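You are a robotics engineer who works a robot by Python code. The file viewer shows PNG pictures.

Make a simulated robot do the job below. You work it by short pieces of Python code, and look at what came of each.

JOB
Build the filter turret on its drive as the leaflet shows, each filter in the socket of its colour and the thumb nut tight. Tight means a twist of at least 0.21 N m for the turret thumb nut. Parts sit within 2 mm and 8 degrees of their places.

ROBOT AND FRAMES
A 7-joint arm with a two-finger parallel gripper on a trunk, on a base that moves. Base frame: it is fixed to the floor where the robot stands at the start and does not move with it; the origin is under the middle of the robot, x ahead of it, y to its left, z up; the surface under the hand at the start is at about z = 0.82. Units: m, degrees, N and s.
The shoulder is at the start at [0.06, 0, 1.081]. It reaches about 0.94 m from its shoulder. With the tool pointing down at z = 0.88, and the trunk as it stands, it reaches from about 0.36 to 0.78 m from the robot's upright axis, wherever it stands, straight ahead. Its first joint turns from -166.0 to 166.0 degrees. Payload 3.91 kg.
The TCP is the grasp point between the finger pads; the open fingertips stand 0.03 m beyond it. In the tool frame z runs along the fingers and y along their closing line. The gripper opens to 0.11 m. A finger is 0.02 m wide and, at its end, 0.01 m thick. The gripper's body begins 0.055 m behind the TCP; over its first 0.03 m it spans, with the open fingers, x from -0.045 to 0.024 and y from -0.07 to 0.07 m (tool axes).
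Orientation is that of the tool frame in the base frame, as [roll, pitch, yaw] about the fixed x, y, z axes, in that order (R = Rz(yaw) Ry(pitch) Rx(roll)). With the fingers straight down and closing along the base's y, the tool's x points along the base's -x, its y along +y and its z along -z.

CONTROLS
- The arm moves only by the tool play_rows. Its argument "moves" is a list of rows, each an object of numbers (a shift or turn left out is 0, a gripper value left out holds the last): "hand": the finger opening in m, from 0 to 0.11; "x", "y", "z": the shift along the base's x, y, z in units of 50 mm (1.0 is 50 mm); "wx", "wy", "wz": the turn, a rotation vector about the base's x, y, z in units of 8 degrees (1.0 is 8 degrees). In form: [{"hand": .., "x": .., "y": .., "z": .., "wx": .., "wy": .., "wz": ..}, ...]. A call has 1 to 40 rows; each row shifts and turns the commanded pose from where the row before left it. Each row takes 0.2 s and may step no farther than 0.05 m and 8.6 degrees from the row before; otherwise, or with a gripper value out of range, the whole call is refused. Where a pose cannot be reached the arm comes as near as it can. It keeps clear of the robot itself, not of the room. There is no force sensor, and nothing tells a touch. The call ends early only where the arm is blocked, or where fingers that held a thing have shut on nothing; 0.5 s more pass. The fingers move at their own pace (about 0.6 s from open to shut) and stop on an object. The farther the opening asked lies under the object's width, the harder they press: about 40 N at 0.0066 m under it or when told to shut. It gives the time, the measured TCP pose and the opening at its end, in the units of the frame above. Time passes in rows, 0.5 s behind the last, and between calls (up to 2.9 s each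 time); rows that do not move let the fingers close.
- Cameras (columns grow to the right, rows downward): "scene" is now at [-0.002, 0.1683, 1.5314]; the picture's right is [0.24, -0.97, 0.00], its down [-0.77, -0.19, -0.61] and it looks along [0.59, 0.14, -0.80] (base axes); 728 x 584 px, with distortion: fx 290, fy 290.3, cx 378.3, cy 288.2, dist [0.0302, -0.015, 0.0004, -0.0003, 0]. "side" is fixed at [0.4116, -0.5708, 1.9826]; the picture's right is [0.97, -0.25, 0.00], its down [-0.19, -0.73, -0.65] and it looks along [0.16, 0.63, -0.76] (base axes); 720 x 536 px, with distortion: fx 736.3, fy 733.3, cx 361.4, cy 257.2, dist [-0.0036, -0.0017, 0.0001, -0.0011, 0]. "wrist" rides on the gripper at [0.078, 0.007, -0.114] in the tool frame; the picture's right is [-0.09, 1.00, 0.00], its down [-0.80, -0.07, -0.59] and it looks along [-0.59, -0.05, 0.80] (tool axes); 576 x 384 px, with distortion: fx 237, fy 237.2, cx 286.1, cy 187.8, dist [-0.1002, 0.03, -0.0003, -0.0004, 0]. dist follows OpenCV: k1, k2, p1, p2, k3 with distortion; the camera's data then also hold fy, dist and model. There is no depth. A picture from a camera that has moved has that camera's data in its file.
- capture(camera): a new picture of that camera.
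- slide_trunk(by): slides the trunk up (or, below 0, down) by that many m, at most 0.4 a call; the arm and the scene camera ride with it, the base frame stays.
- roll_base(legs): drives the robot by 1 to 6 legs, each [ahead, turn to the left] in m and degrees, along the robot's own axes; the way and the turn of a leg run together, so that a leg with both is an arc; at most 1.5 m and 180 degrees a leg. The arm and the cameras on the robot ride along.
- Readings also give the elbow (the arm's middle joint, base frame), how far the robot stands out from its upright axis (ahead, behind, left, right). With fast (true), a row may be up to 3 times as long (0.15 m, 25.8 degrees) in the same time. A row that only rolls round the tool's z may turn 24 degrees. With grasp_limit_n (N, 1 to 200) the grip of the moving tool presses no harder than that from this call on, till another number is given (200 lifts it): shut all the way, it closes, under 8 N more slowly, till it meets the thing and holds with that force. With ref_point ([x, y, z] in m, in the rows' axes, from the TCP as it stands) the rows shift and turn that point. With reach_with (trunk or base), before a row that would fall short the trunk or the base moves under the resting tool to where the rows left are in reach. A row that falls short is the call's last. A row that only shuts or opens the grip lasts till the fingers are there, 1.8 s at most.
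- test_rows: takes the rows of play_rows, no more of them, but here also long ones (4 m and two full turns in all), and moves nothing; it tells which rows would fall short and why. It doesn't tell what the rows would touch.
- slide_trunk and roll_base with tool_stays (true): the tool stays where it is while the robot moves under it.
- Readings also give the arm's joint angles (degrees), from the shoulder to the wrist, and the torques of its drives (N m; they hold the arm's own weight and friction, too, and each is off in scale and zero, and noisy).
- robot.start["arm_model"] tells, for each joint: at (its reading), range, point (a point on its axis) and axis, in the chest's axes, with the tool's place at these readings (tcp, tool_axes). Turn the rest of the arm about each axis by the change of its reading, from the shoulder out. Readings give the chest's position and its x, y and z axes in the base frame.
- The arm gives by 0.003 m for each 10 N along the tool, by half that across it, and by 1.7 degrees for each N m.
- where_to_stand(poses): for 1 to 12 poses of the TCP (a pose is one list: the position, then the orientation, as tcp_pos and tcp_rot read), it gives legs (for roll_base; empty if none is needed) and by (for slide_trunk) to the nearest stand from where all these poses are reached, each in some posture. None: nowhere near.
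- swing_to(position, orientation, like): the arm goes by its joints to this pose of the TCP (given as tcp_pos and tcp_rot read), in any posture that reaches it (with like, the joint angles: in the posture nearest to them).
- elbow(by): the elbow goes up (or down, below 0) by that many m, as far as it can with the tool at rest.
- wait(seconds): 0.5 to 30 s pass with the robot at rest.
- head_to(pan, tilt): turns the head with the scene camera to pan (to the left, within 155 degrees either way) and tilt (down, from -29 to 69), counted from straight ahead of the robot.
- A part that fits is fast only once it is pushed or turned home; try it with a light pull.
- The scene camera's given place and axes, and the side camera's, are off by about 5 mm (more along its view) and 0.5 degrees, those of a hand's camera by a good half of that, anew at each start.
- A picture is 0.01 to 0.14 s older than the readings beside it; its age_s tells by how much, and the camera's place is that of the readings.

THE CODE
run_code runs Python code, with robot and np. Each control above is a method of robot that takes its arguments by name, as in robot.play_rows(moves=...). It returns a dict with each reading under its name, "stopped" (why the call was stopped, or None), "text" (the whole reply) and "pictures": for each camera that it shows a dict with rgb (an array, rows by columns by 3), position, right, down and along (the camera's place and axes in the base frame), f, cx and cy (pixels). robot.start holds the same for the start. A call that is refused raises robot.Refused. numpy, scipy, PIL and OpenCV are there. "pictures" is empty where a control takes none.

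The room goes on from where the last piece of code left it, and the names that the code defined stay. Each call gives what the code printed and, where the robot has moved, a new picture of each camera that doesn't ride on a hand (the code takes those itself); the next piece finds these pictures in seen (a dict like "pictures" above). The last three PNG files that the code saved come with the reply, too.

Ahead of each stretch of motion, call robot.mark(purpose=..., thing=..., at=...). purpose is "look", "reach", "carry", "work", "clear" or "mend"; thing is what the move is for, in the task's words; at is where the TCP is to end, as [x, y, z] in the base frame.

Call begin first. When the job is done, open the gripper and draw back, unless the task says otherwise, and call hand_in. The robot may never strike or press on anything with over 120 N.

Request:
begin()

```text
The code runs in /workdir/runs/start0.
time_s: 0.0
tcp_pos: [0.3636, 0.2253, 1.1721]
tcp_rot: [179.9, 0.0, -180.0]
opening: 0.1102
joint angles: [-43.5, -0.5, -6.9, 110.3, -0.1, 70.2, 36.6]
joint torques: [-0.15, -10.26, 0.51, -7.67, -0.04, 0.12, 0.05]
elbow: [0.0876, 0.0186, 1.461]
trunk travel left (down, up): [-0.526, 0.084]
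robot x, y, heading: [0.0038, 0.0031, -0.2]
stands out: [0.417, 0.25, 0.295, 0.258]
chest position: [0.0002, 0.0005, 1.0805]
chest axes: [[1.0, 0.0, 0.0], [0.0, 1.0, -0.0001], [0.0, 0.0001, 1.0]]
head pan, tilt: [13.6, 52.7]
at 0 s; pictures: scene, side
```

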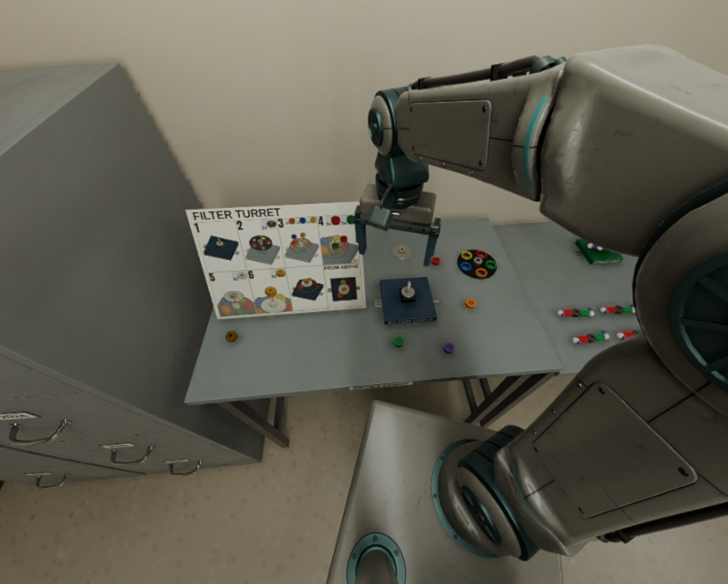

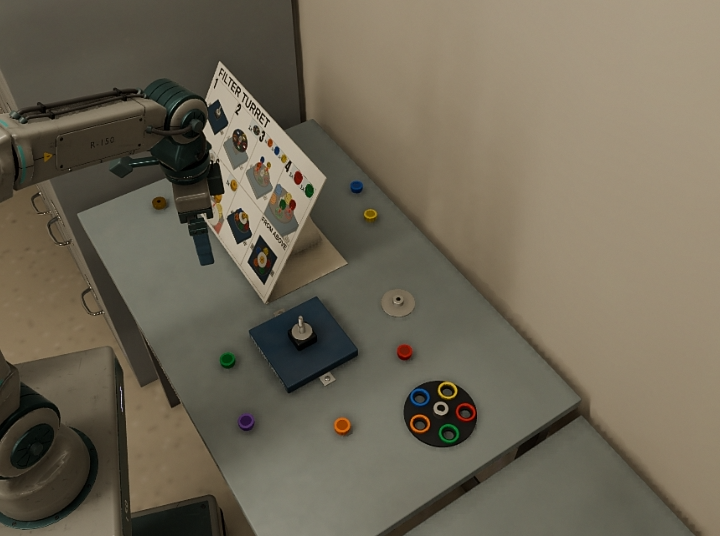

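```python
from PIL import Image
import cv2, json
print(robot.start.keys())
print(robot.start['arm_model'])
for k,v in robot.start['pictures'].items():
    print(k,{a:b for a,b in v.items() if a!='rgb'})
def save(rgb,name,box=None,s=1):
    im=Image.fromarray(np.asarray(rgb).astype(np.uint8))
    if box: im=im.crop(box)
    if s!=1: im=im.resize((int(im.width*s),int(im.height*s)),Image.LANCZOS)
    im.save(name)
P0=robot.start['pictures']
save(P0['scene']['rgb'],'a.png',(175,190,385,330),6)
w=robot.capture(camera='wrist')
print(w['text'])
W0=w['pictures']['wrist']
save(W0['rgb'],'b.png',None,2)
save(P0['side']['rgb'],'c.png',(200,260,500,460),4)
```

```text
dict_keys(['stopped', 'text', 'time_s', 'tcp_pos', 'tcp_rot', 'opening', 'joint angles', 'joint torques', 'elbow', 'trunk travel left (down, up)', 'robot x, y, heading', 'stands out', 'chest position', 'chest axes', 'head pan, tilt', 'pictures', 'arm_model'])
{'at': [-43.48, -0.46, -6.88, 110.27, -0.06, 70.18, 36.62], 'range': [[-164.0, 164.0], [-84.0, 118.0], [-147.0, 147.0], [2.0, 147.0], [-164.0, 164.0], [-115.0, 115.0], [-172.0, 172.0]], 'point': [[0.06, -0.0001, -0.1599], [0.06, -0.0001, 0.0001], [0.0593, -0.0008, 0.1141], [0.0881, 0.0202, 0.3804], [0.183, 0.0907, 0.378], [0.3627, 0.2243, 0.2973], [0.3627, 0.2243, 0.2273]], 'axis': [[0.0, 0.0001, -1.0], [-0.6881, 0.7257, 0.0001], [-0.0059, -0.0057, 1.0], [-0.5962, 0.8028, 0.0011], [0.7551, 0.5612, -0.3389], [-0.5965, 0.8026, 0.0001], [0.0001, 0.0001, -1.0]], 'slides': [False, False, False, False, False, False, False], 'tcp': [0.3627, 0.2243, 0.0923], 'tool_axes': [[-1.0, 0.0, -0.0001], [0.0, 1.0, 0.0001], [0.0001, 0.0001, -1.0]]}
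scene {'position': array([-0.002 ,  0.1683,  1.5314]), 'right': array([ 2.356e-01, -9.719e-01,  1.000e-04]), 'down': array([-0.7727, -0.1874, -0.6065]), 'along': array([ 0.5895,  0.1428, -0.7951]), 'f': 290.0, 'cx': 378.3, 'cy': 288.2, 'fy': 290.3, 'dist': array([ 0.0302, -0.015 ,  0.0004, -0.0003,  0.    ]), 'model': 'radial', 'age_s': 0.026}
wrist {'position': array([0.2848, 0.2323, 1.2854]), 'right': array([8.90e-02, 9.96e-01, 5.00e-04]), 'down': array([ 0.8007, -0.0718,  0.5947]), 'along': array([ 0.5924, -0.0525, -0.8039]), 'f': 237.0, 'cx': 286.1, 'cy': 187.8, 'fy': 237.2, 'dist': array([-0.1002,  0.03  , -0.0003, -0.0004,  0.    ]), 'model': 'radial', 'age_s': 0.043}
side {'position': array([ 0.4116, -0.5708,  1.9826]), 'right': array([ 0.9681, -0.2507,  0.    ]), 'down': array([-0.19  , -0.7335, -0.6526]), 'along': array([ 0.1636,  0.6318, -0.7577]), 'f': 736.3, 'cx': 361.4, 'cy': 257.2, 'fy': 733.3, 'dist': array([-0.0036, -0.0017,  0.0001, -0.0011,  0.    ]), 'model': 'radial', 'age_s': 0.05}
taken
at 0 s; pictures: a.png, b.png, c.png
```

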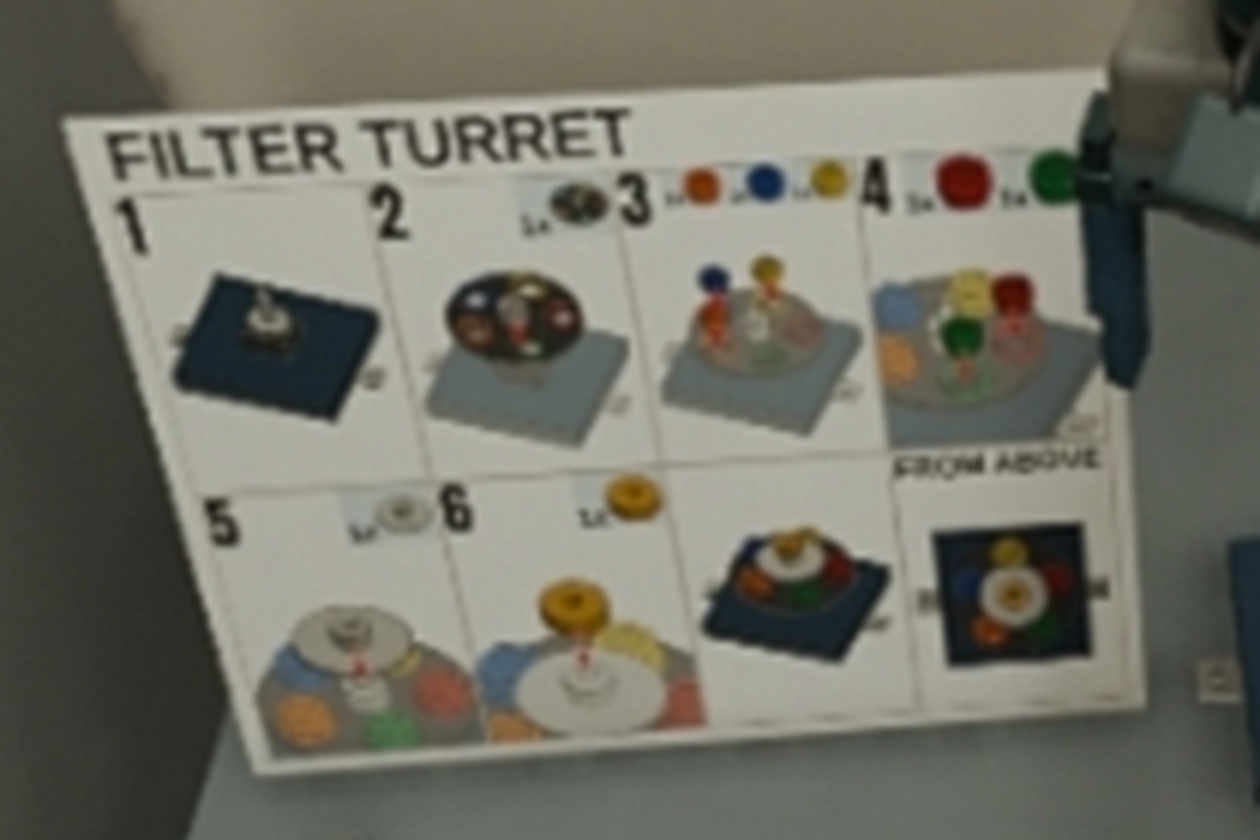

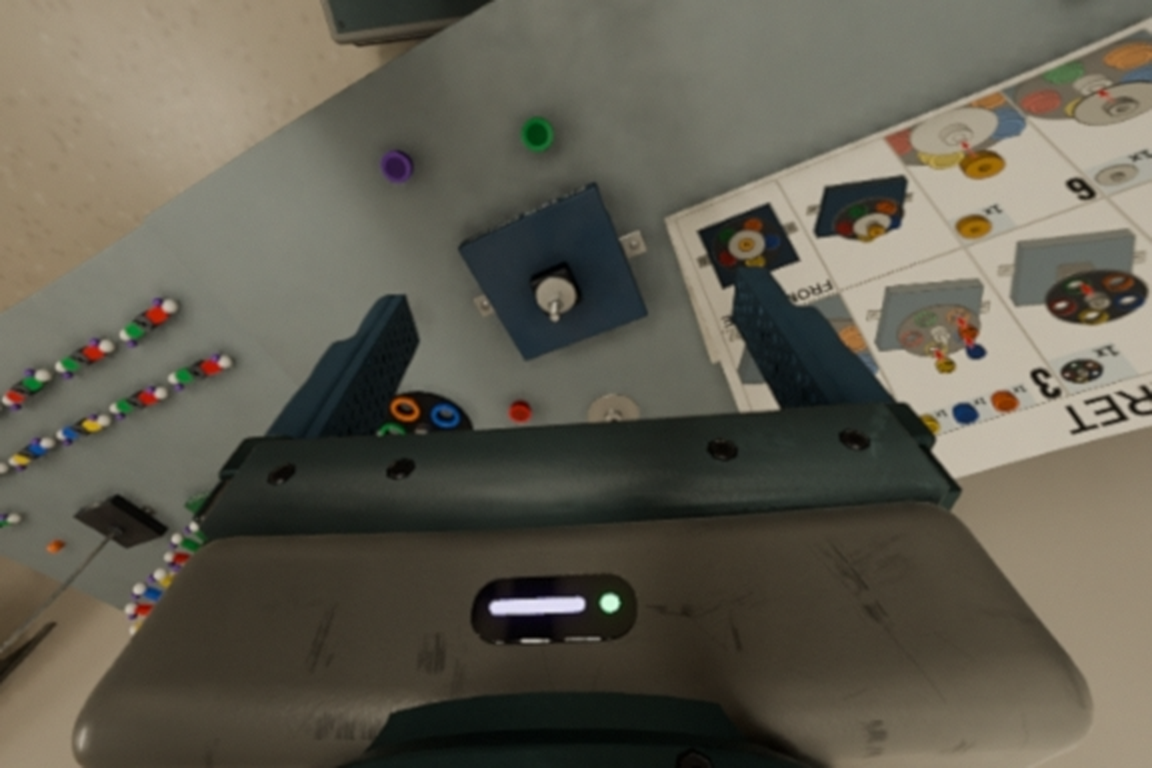

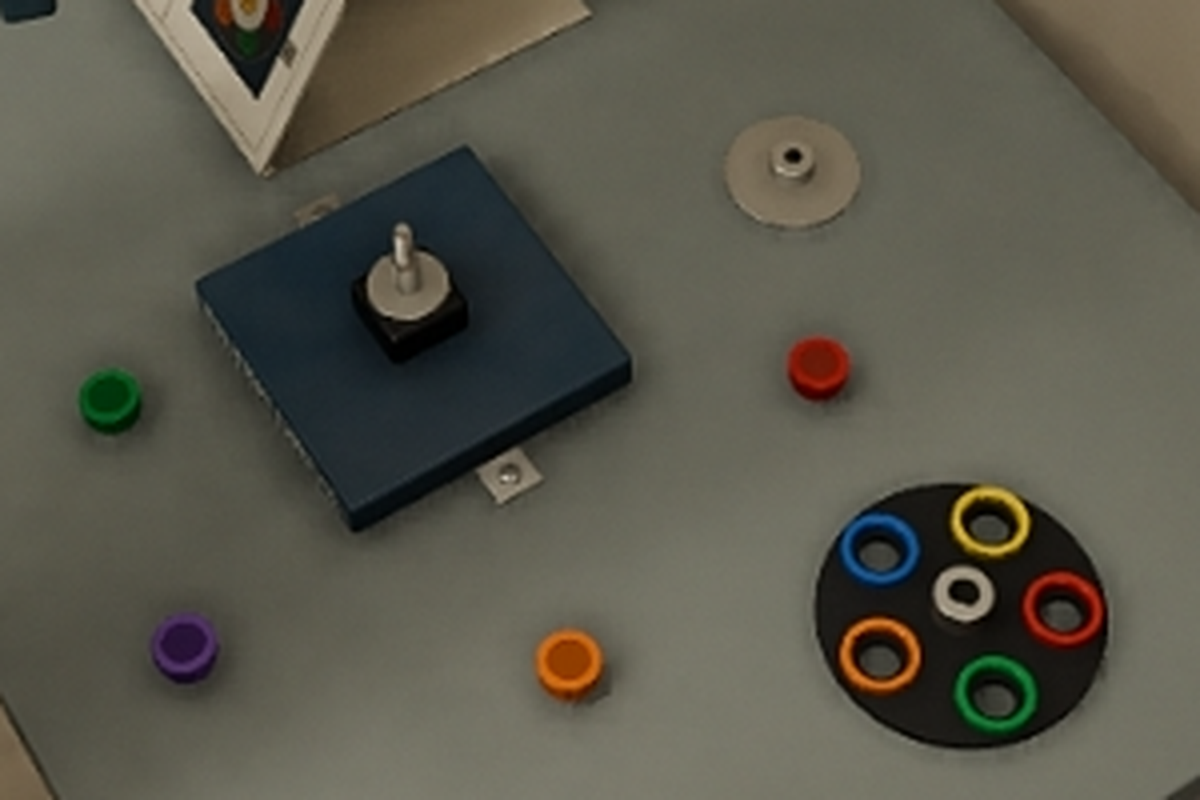

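```python
from scipy.spatial.transform import Rotation as Rot
from scipy.optimize import least_squares
def Kof(c): return np.array([[c['f'],0,c['cx']],[0,c['fy'],c['cy']],[0,0,1.]])
def Rof(c):
    R=np.array([c['right'],c['down'],c['along']],float)
    U,S,V=np.linalg.svd(R); return U@V
def ray(c,uv):
    p=cv2.undistortPointsIter(np.array([[uv]],float),Kof(c),np.array(c['dist'],float),None,None,(3,100,1e-9))[0,0]
    d=Rof(c).T@np.array([p[0],p[1],1]); return d/np.linalg.norm(d)
def proj(c,P):
    P=np.atleast_2d(np.array(P,float)); Q=(P-c['position'])@Rof(c).T
    return cv2.projectPoints(Q,np.zeros(3),np.zeros(3),Kof(c),np.array(c['dist'],float))[0][:,0]
def onz(c,uv,z):
    d=ray(c,uv); return c['position']+d*(z-c['position'][2])/d[2]
def tri(obs):
    A=np.zeros((3,3));b=np.zeros(3)
    for c,uv in obs:
        d=ray(c,uv);M=np.eye(3)-np.outer(d,d);A+=M;b+=M@c['position']
    p=np.linalg.solve(A,b)
    return p,[np.round(proj(c,p)[0]-uv,1) for c,uv in obs]
np.set_printoptions(precision=4,suppress=True)
def avg(cam,n=6):
    ps=[robot.capture(camera=cam)['pictures'][cam] for i in range(n)]
    c=dict(ps[-1]); c['rgb']=np.mean([p['rgb'].astype(float) for p in ps],0); return c
S0=avg('scene');D0=avg('side');W0=avg('wrist')
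print(np.abs(S0['rgb']-P0['scene']['rgb']).mean())
save(S0['rgb'],'a.png',(360,230,510,370),7)
save(W0['rgb'][::-1,::-1],'b.png',(0,140,260,384),4.5)
save(D0['rgb'],'c.png',(395,372,487,455),11)
```

```text
0.6589108784100222
at 0 s; pictures: a.png, b.png, c.png
```

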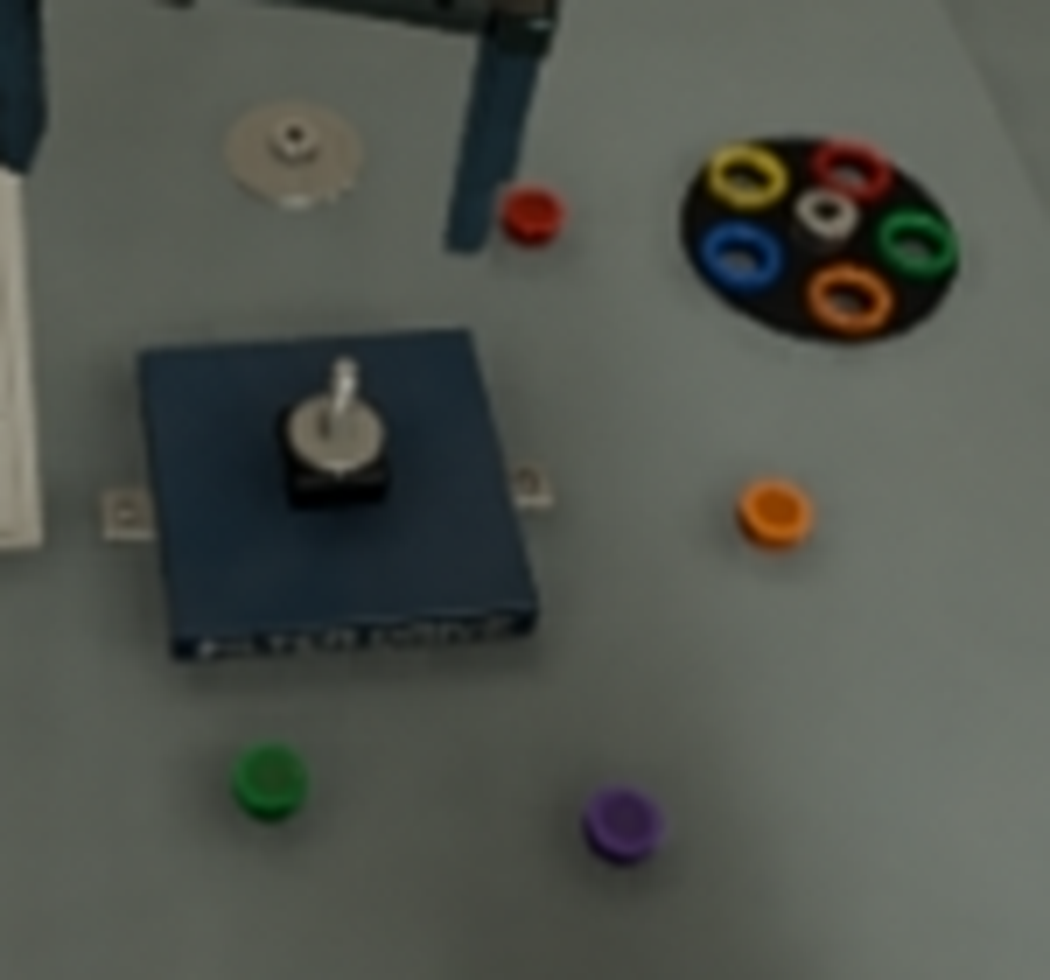

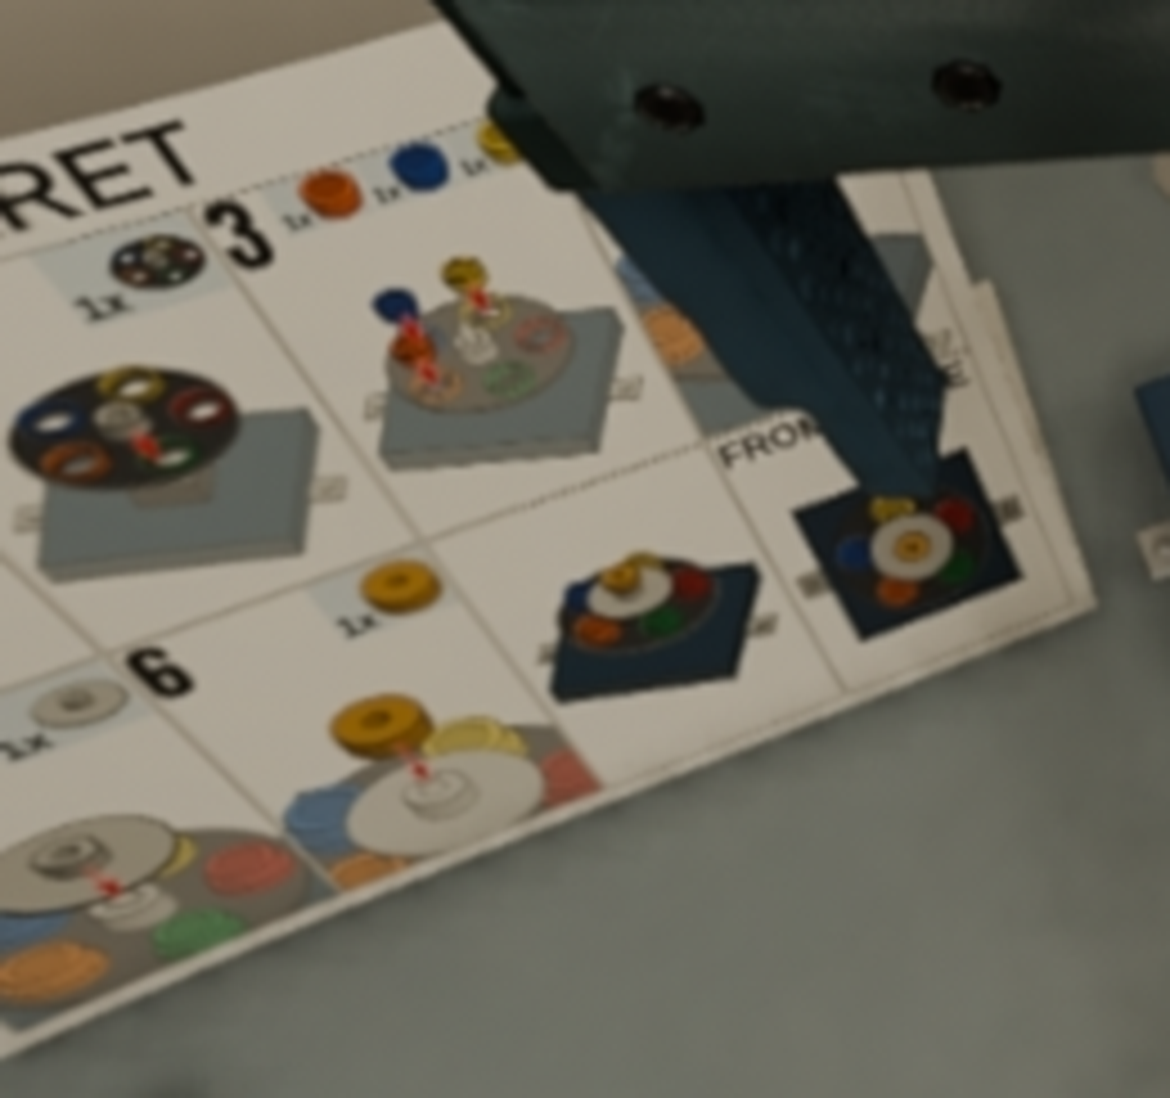

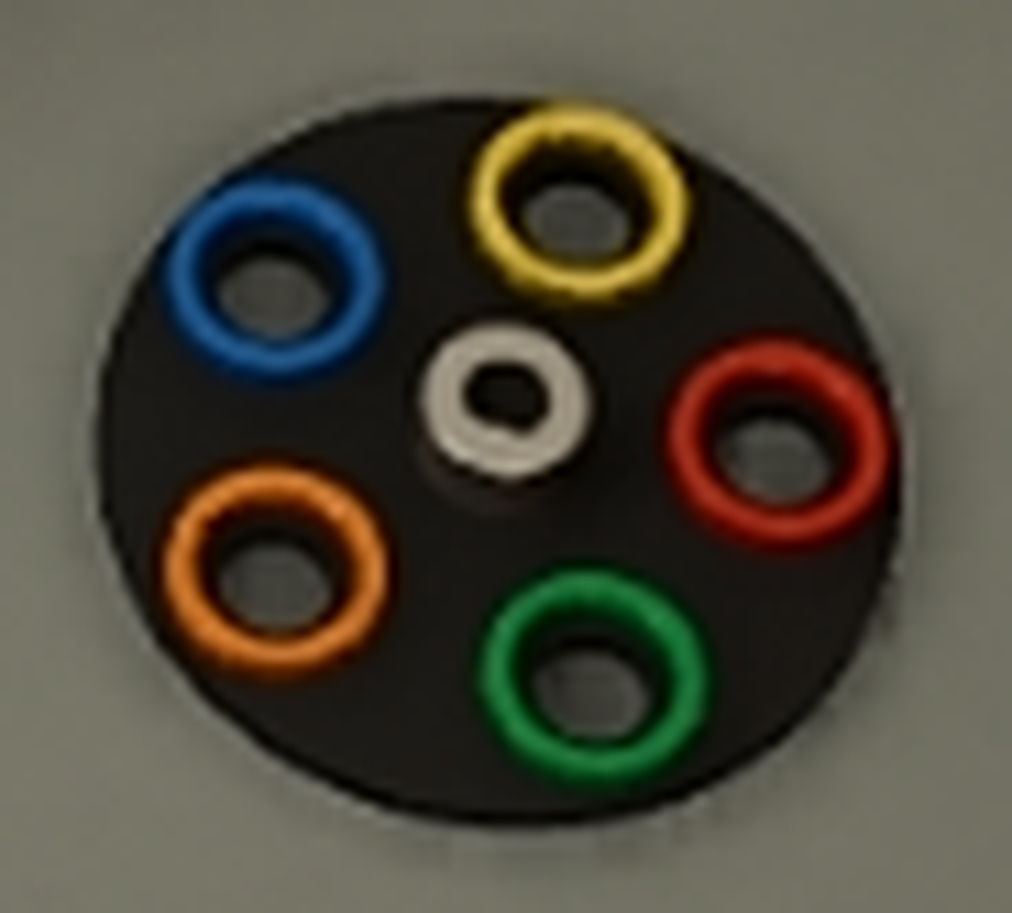

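```python
def zoom(c,box,s,name,grid=10,gain=1.0,gamma=1.0,marks=None,lines=None):
    x0,y0,x1,y1=box
    a=np.clip(c['rgb'].astype(np.float32)*gain,0,255)
    a=255*(a/255)**gamma
    M=np.array([[s,0,-x0*s],[0,s,-y0*s]],float)   # pixel u -> (u-x0)*s
    im=np.clip(cv2.warpAffine(a,M,(int((x1-x0)*s),int((y1-y0)*s)),flags=cv2.INTER_CUBIC),0,255).astype(np.uint8).copy()
    if grid:
        for x in range(int(np.ceil(x0/grid))*grid,int(x1),grid):
            cv2.line(im,(int((x-x0)*s),0),(int((x-x0)*s),8),(255,255,255),1);cv2.putText(im,str(x),(int((x-x0)*s)+2,20),0,0.4,(255,255,255),1)
        for y in range(int(np.ceil(y0/grid))*grid,int(y1),grid):
            cv2.line(im,(0,int((y-y0)*s)),(8,int((y-y0)*s)),(255,255,255),1);cv2.putText(im,str(y),(10,int((y-y0)*s)+4),0,0.4,(255,255,255),1)
    if marks is not None:
        for u,v in marks:
            cv2.circle(im,(int(round((u-x0)*s)),int(round((v-y0)*s))),1,(255,0,255),-1)
    if name: Image.fromarray(im).save(name)
    return im
zoom(D0,(280,305,325,355),20,'a.png',5,1.3)
zoom(W0,(255,122,300,170),20,'b.png',5,1.3)
a=zoom(D0,(143,188,173,218),16,None,5,1.3);b=zoom(D0,(341,172,371,202),16,None,5,1.3);c=zoom(D0,(356,200,386,230),16,None,5,1.3);d=zoom(D0,(378,283,418,323),12,None,5,1.3)
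e=zoom(S0,(217,322,247,352),16,None,5,1.3);f=zoom(D0,(328,411,358,441),16,None,5,1.3)
Image.fromarray(np.vstack([np.hstack([a,b,c]),np.hstack([d,e,f])])).save('c.png')
```

```text
at 0 s; pictures: a.png, b.png, c.png
```

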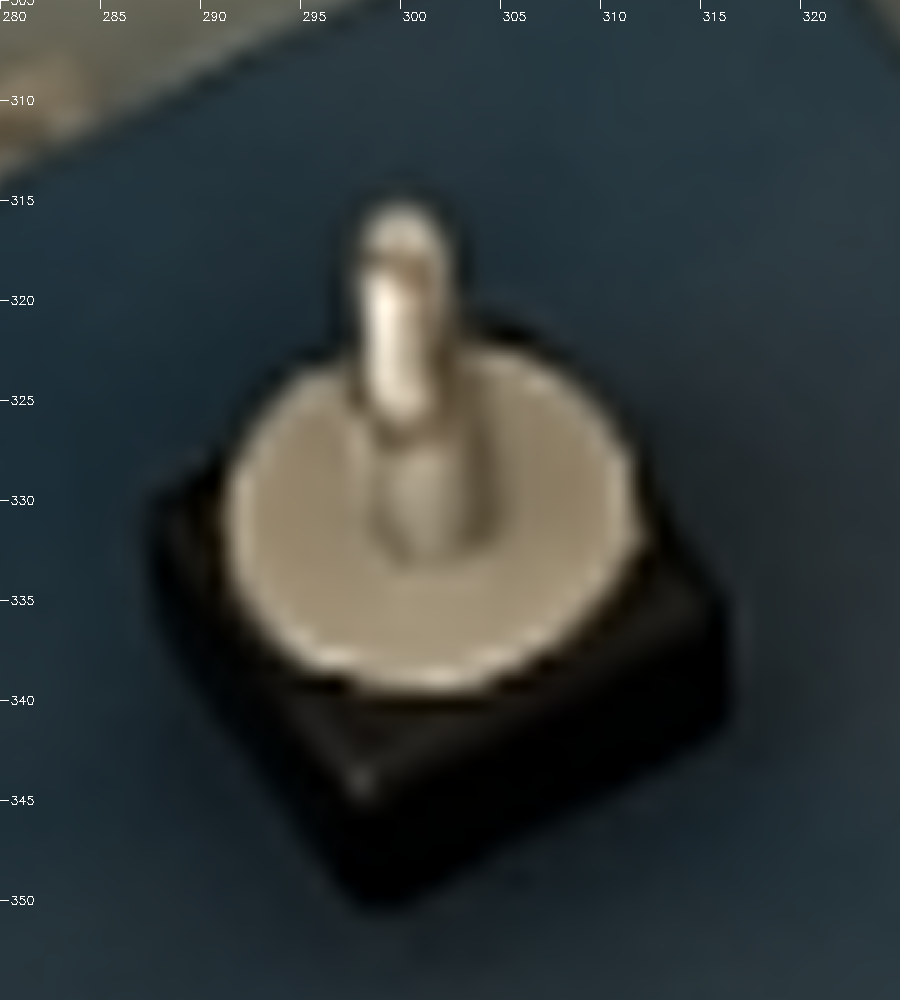

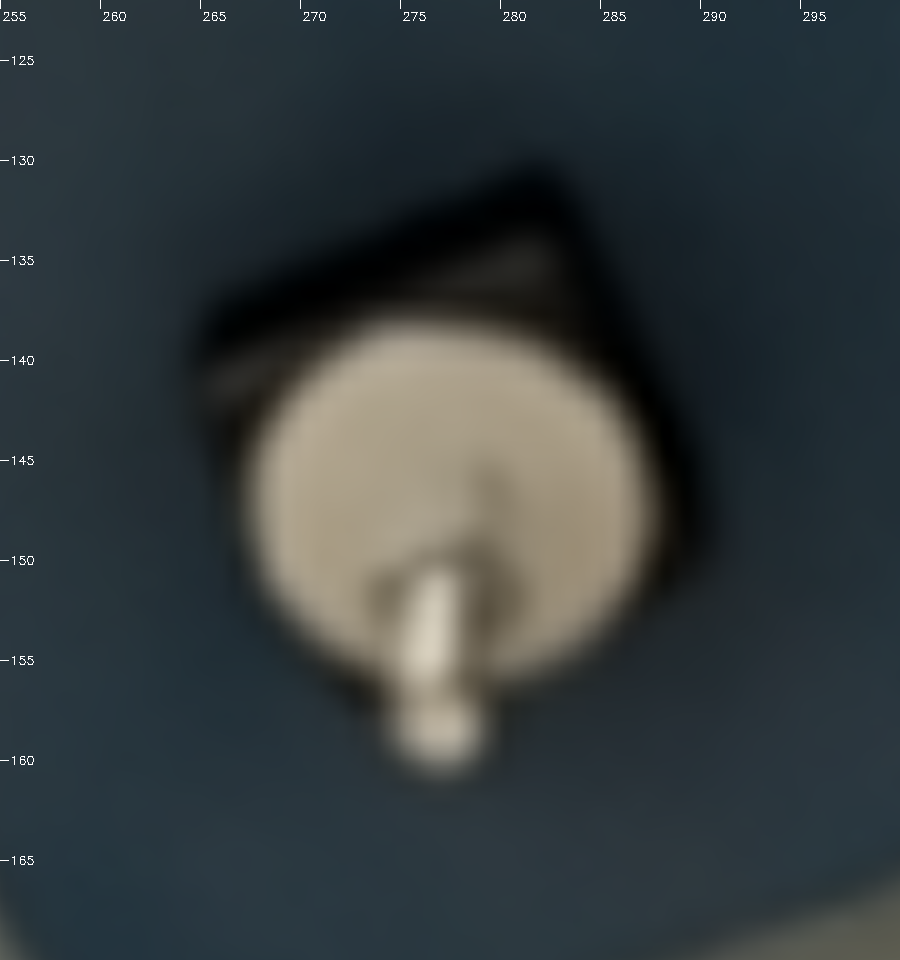

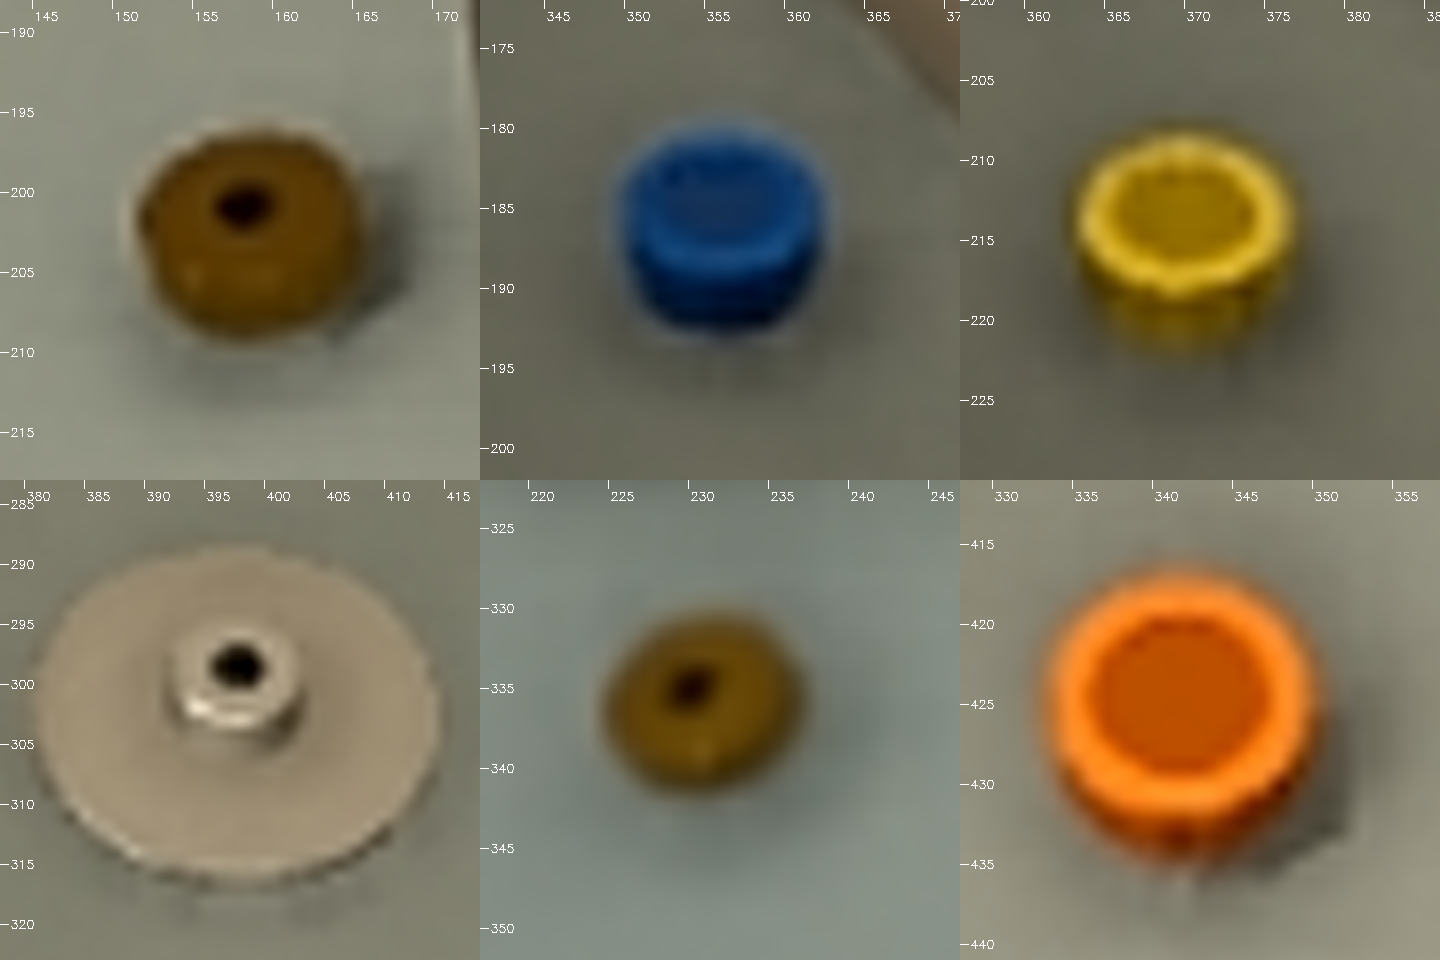

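```python
sc=lambda X,Y:(360+(X+.5)/7-.5,230+(Y+.5)/7-.5)
sd=lambda X,Y:(200+(X+.5)/4-.5,260+(Y+.5)/4-.5)
st=lambda X,Y:(395+(X+.5)/11-.5,372+(Y+.5)/11-.5)
wr=lambda X,Y:((X+.5)/2-.5,(Y+.5)/2-.5)
sl=lambda X,Y:(175+(X+.5)/6-.5,190+(Y+.5)/6-.5)
OBS={
'tip':dict(S=sc(346,366),D=(300.1,316.7),W=(277,158.5)),
'flange':dict(S=sc(336,434),D=(301.5,330.6),W=(277.5,147.4)),
'cFL':dict(S=sc(170,641),D=sd(195,287),W=wr(597,187)),
'cFR':dict(S=sc(540,607),D=sd(351,512),W=wr(459,251)),
'cBR':dict(S=sc(470,330),D=sd(632,357),W=wr(527,360)),
'cBL':dict(S=sc(137,353),D=sd(466,145),W=wr(648,316)),
'green':dict(S=sc(270,777),D=sd(110,395),W=wr(537,134)),
'purple':dict(S=sc(625,820),D=sd(185,643),W=wr(396,167)),
'red':dict(S=sc(533,211),D=sd(819,362),W=wr(520,412)),
'orange':dict(S=sc(776,509),D=(341.7,424.3)),
'cover':dict(S=sc(295,134),D=(397.8,298.5)),
'hub':dict(S=sc(828,211),D=st(505,397)),
'ro':dict(S=sc(850,297),D=st(276,567),W=wr(405,408)),
'rb':dict(S=sc(741,254),D=st(275,276),W=wr(445,416)),
'ry':dict(S=sc(747,173),D=st(580,199)),
'rr':dict(S=sc(851,168),D=st(779,441)),
'rg':dict(S=sc(918,241),D=st(595,672)),
'nut':dict(S=(230.2,335),D=(158.2,200.9)),
'lTL':dict(S=sl(62,118),D=(219,61)),
'lTR':dict(S=sl(1105,68),D=(326,178)),
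'lBR':dict(S=sl(1146,706),D=sd(262,172),W=wr(665,217)),
}
CAM=dict(S=S0,D=D0,W=W0)
PT={}
for k,o in OBS.items():
    p,r=tri([(CAM[c],uv) for c,uv in o.items()]);PT[k]=p;print(k,p,r)
for k,uv in dict(blue=(356.1,184.5),yellow=(369.9,213.3)).items(): print(k,onz(D0,uv,0.836))
print('lBL',onz(S0,sl(255,775),0.825))
for uv in [(347,263),(313,119),(581,402),(78,213)]: print(uv,onz(D0,uv,0.82))
for uv in [(185,403),(559,372),(488,218)]: print(uv,onz(S0,uv,0.82))
zoom(D0,(150,40,420,320),4,'a.png',20,1.3)
```

```text
tip [0.4947 0.2021 0.9188] [array([ 0.4, -0.5]), array([-2.5,  3.1]), array([2.6, 2.4])]
flange [0.4942 0.202  0.876 ] [array([ 0.5, -0.6]), array([-2.6,  3. ]), array([2.5, 2.1])]
cFL [0.4019 0.2482 0.8463] [array([ 0.8, -0.6]), array([-1.9,  1.8]), array([2.3, 1.2])]
cFR [0.4497 0.1103 0.8484] [array([ 0.6, -0.5]), array([-2.1,  1.6]), array([1.8, 1.2])]
cBR [0.5884 0.1576 0.844 ] [array([ 0.2, -0.6]), array([-2.5,  3.4]), array([1.9, 1.9])]
cBL [0.5412 0.2957 0.8454] [array([ 0.5, -0.8]), array([-1.9,  3.4]), array([2.6, 1.4])]
green [0.3539 0.1994 0.8456] [array([ 0.6, -0.7]), array([-2.7,  1.9]), array([2.2, 2. ])]
purple [0.3684 0.0689 0.8429] [array([ 0.6, -0.4]), array([-2.6,  1.4]), array([1.9, 1.9])]
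red [0.6722 0.1374 0.8368] [array([ 0.6, -0.4]), array([-2.5,  3.6]), array([2.4, 2. ])]
orange [0.5291 0.0229 0.8364] [array([-0.5, -0.8]), array([-0.8,  1.4])]
cover [0.6986 0.2589 0.8363] [array([-0.6, -1.1]), array([-0.7,  2. ])]
hub [0.7024 0.0087 0.8399] [array([-0.5, -0.8]), array([-0.8,  1.6])]
ro [ 0.6556 -0.0086  0.8333] [array([ 0.9, -0.2]), array([-2.9,  2.8]), array([2.4, 1.9])]
rb [0.6712 0.0403 0.8339] [array([ 1. , -0.5]), array([-2.6,  2.9]), array([2.4, 1.4])]
ry [0.7281 0.0448 0.8305] [array([-0.5, -0.8]), array([-0.7,  1.6])]
rr [ 0.7452 -0.0037  0.8282] [array([-0.4, -0.8]), array([-0.7,  1.6])]
rg [ 0.7035 -0.0349  0.829 ] [array([-0.4, -0.8]), array([-0.7,  1.5])]
nut [0.2672 0.6373 0.8477] [array([-1.1, -1.6]), array([-0.7,  2.2])]
lTL [0.4526 0.761  1.0895] [array([-2.2, -2.1]), array([0.3, 3. ])]
lTR [0.5885 0.3647 1.0869] [array([-1.1, -1.8]), array([-0.5,  2.9])]
lBR [0.4414 0.3127 0.8349] [array([ 0.2, -0.7]), array([-2.8,  3.4]), array([2.4, 2.6])]
blue [0.7019 0.5978 0.836 ]
yellow [0.7086 0.5027 0.836 ]
lBL [0.31   0.7106 0.825 ]
(347, 263) [0.6298 0.3907 0.82  ]
(313, 119) [0.6604 0.8698 0.82  ]
(581, 402) [ 0.956  -0.0307  0.82  ]
(78, 213) [0.0923 0.6793 0.82  ]
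(185, 403) [0.0898 0.6571 0.82  ]
(559, 372) [ 0.3758 -0.2065  0.82  ]
(488, 218) [ 0.9451 -0.0267  0.82  ]
at 0 s; pictures: a.png
```

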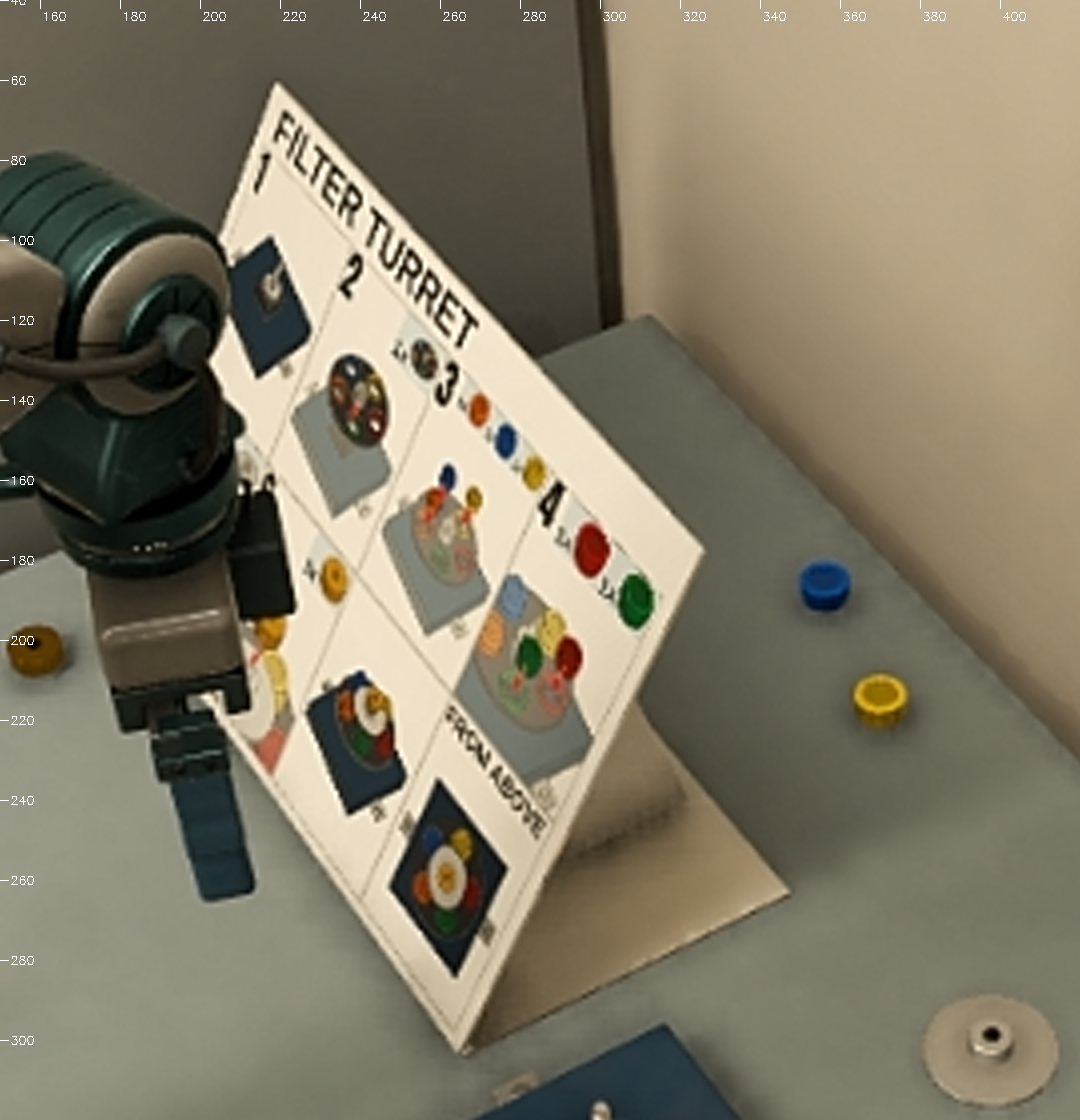

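```python
zoom(D0,(0,320,300,536),4,'a.png',20,1.5,0.8)
zoom(S0,(170,340,600,584),3,'b.png',20,1.3,0.8)
zoom(W0,(100,0,330,130),5,'c.png',20,1.3,0.8)
print(tri([(S0,(375,401)),(D0,(111,347))]))
for p in [[0.70,0.59,0.855,180,0,-161],[0.705,0.5,0.855,180,0,-161],[0.267,0.637,0.86,180,0,-161],[0.70,0.26,0.86,180,0,-161],[0.70,0.01,0.86,180,0,-161],[0.354,0.2,0.86,180,0,-161]]:
    r=robot.where_to_stand(poses=[p]);print(p,r['text'])
```

```text
(array([0.1707, 0.2184, 0.9248]), [array([-0.7, -1.8]), array([-1.5,  1.7])])
[0.7, 0.59, 0.855, 180, 0, -161] legs: [[0.0, 63.4], [0.3354, 0.0], [0.0, -63.4]]
by: -0.2
[0.705, 0.5, 0.855, 180, 0, -161] legs: [[0.0, 33.7], [0.2704, 0.0], [0.0, -33.7]]
by: -0.2
[0.267, 0.637, 0.86, 180, 0, -161] legs: [[0.0, -63.4], [-0.1677, 0.0], [0.0, 63.4]]
by: 0.0
[0.7, 0.26, 0.86, 180, 0, -161] legs: [[0.0, 26.6], [0.1677, 0.0], [0.0, -26.6]]
by: -0.2
[0.7, 0.01, 0.86, 180, 0, -161] legs: [[0.0, -63.4], [0.1677, 0.0], [0.0, 63.4]]
by: 0.0
[0.354, 0.2, 0.86, 180, 0, -161] legs: []
by: 0.0
at 0 s; pictures: scene, side, a.png, b.png, c.png
```

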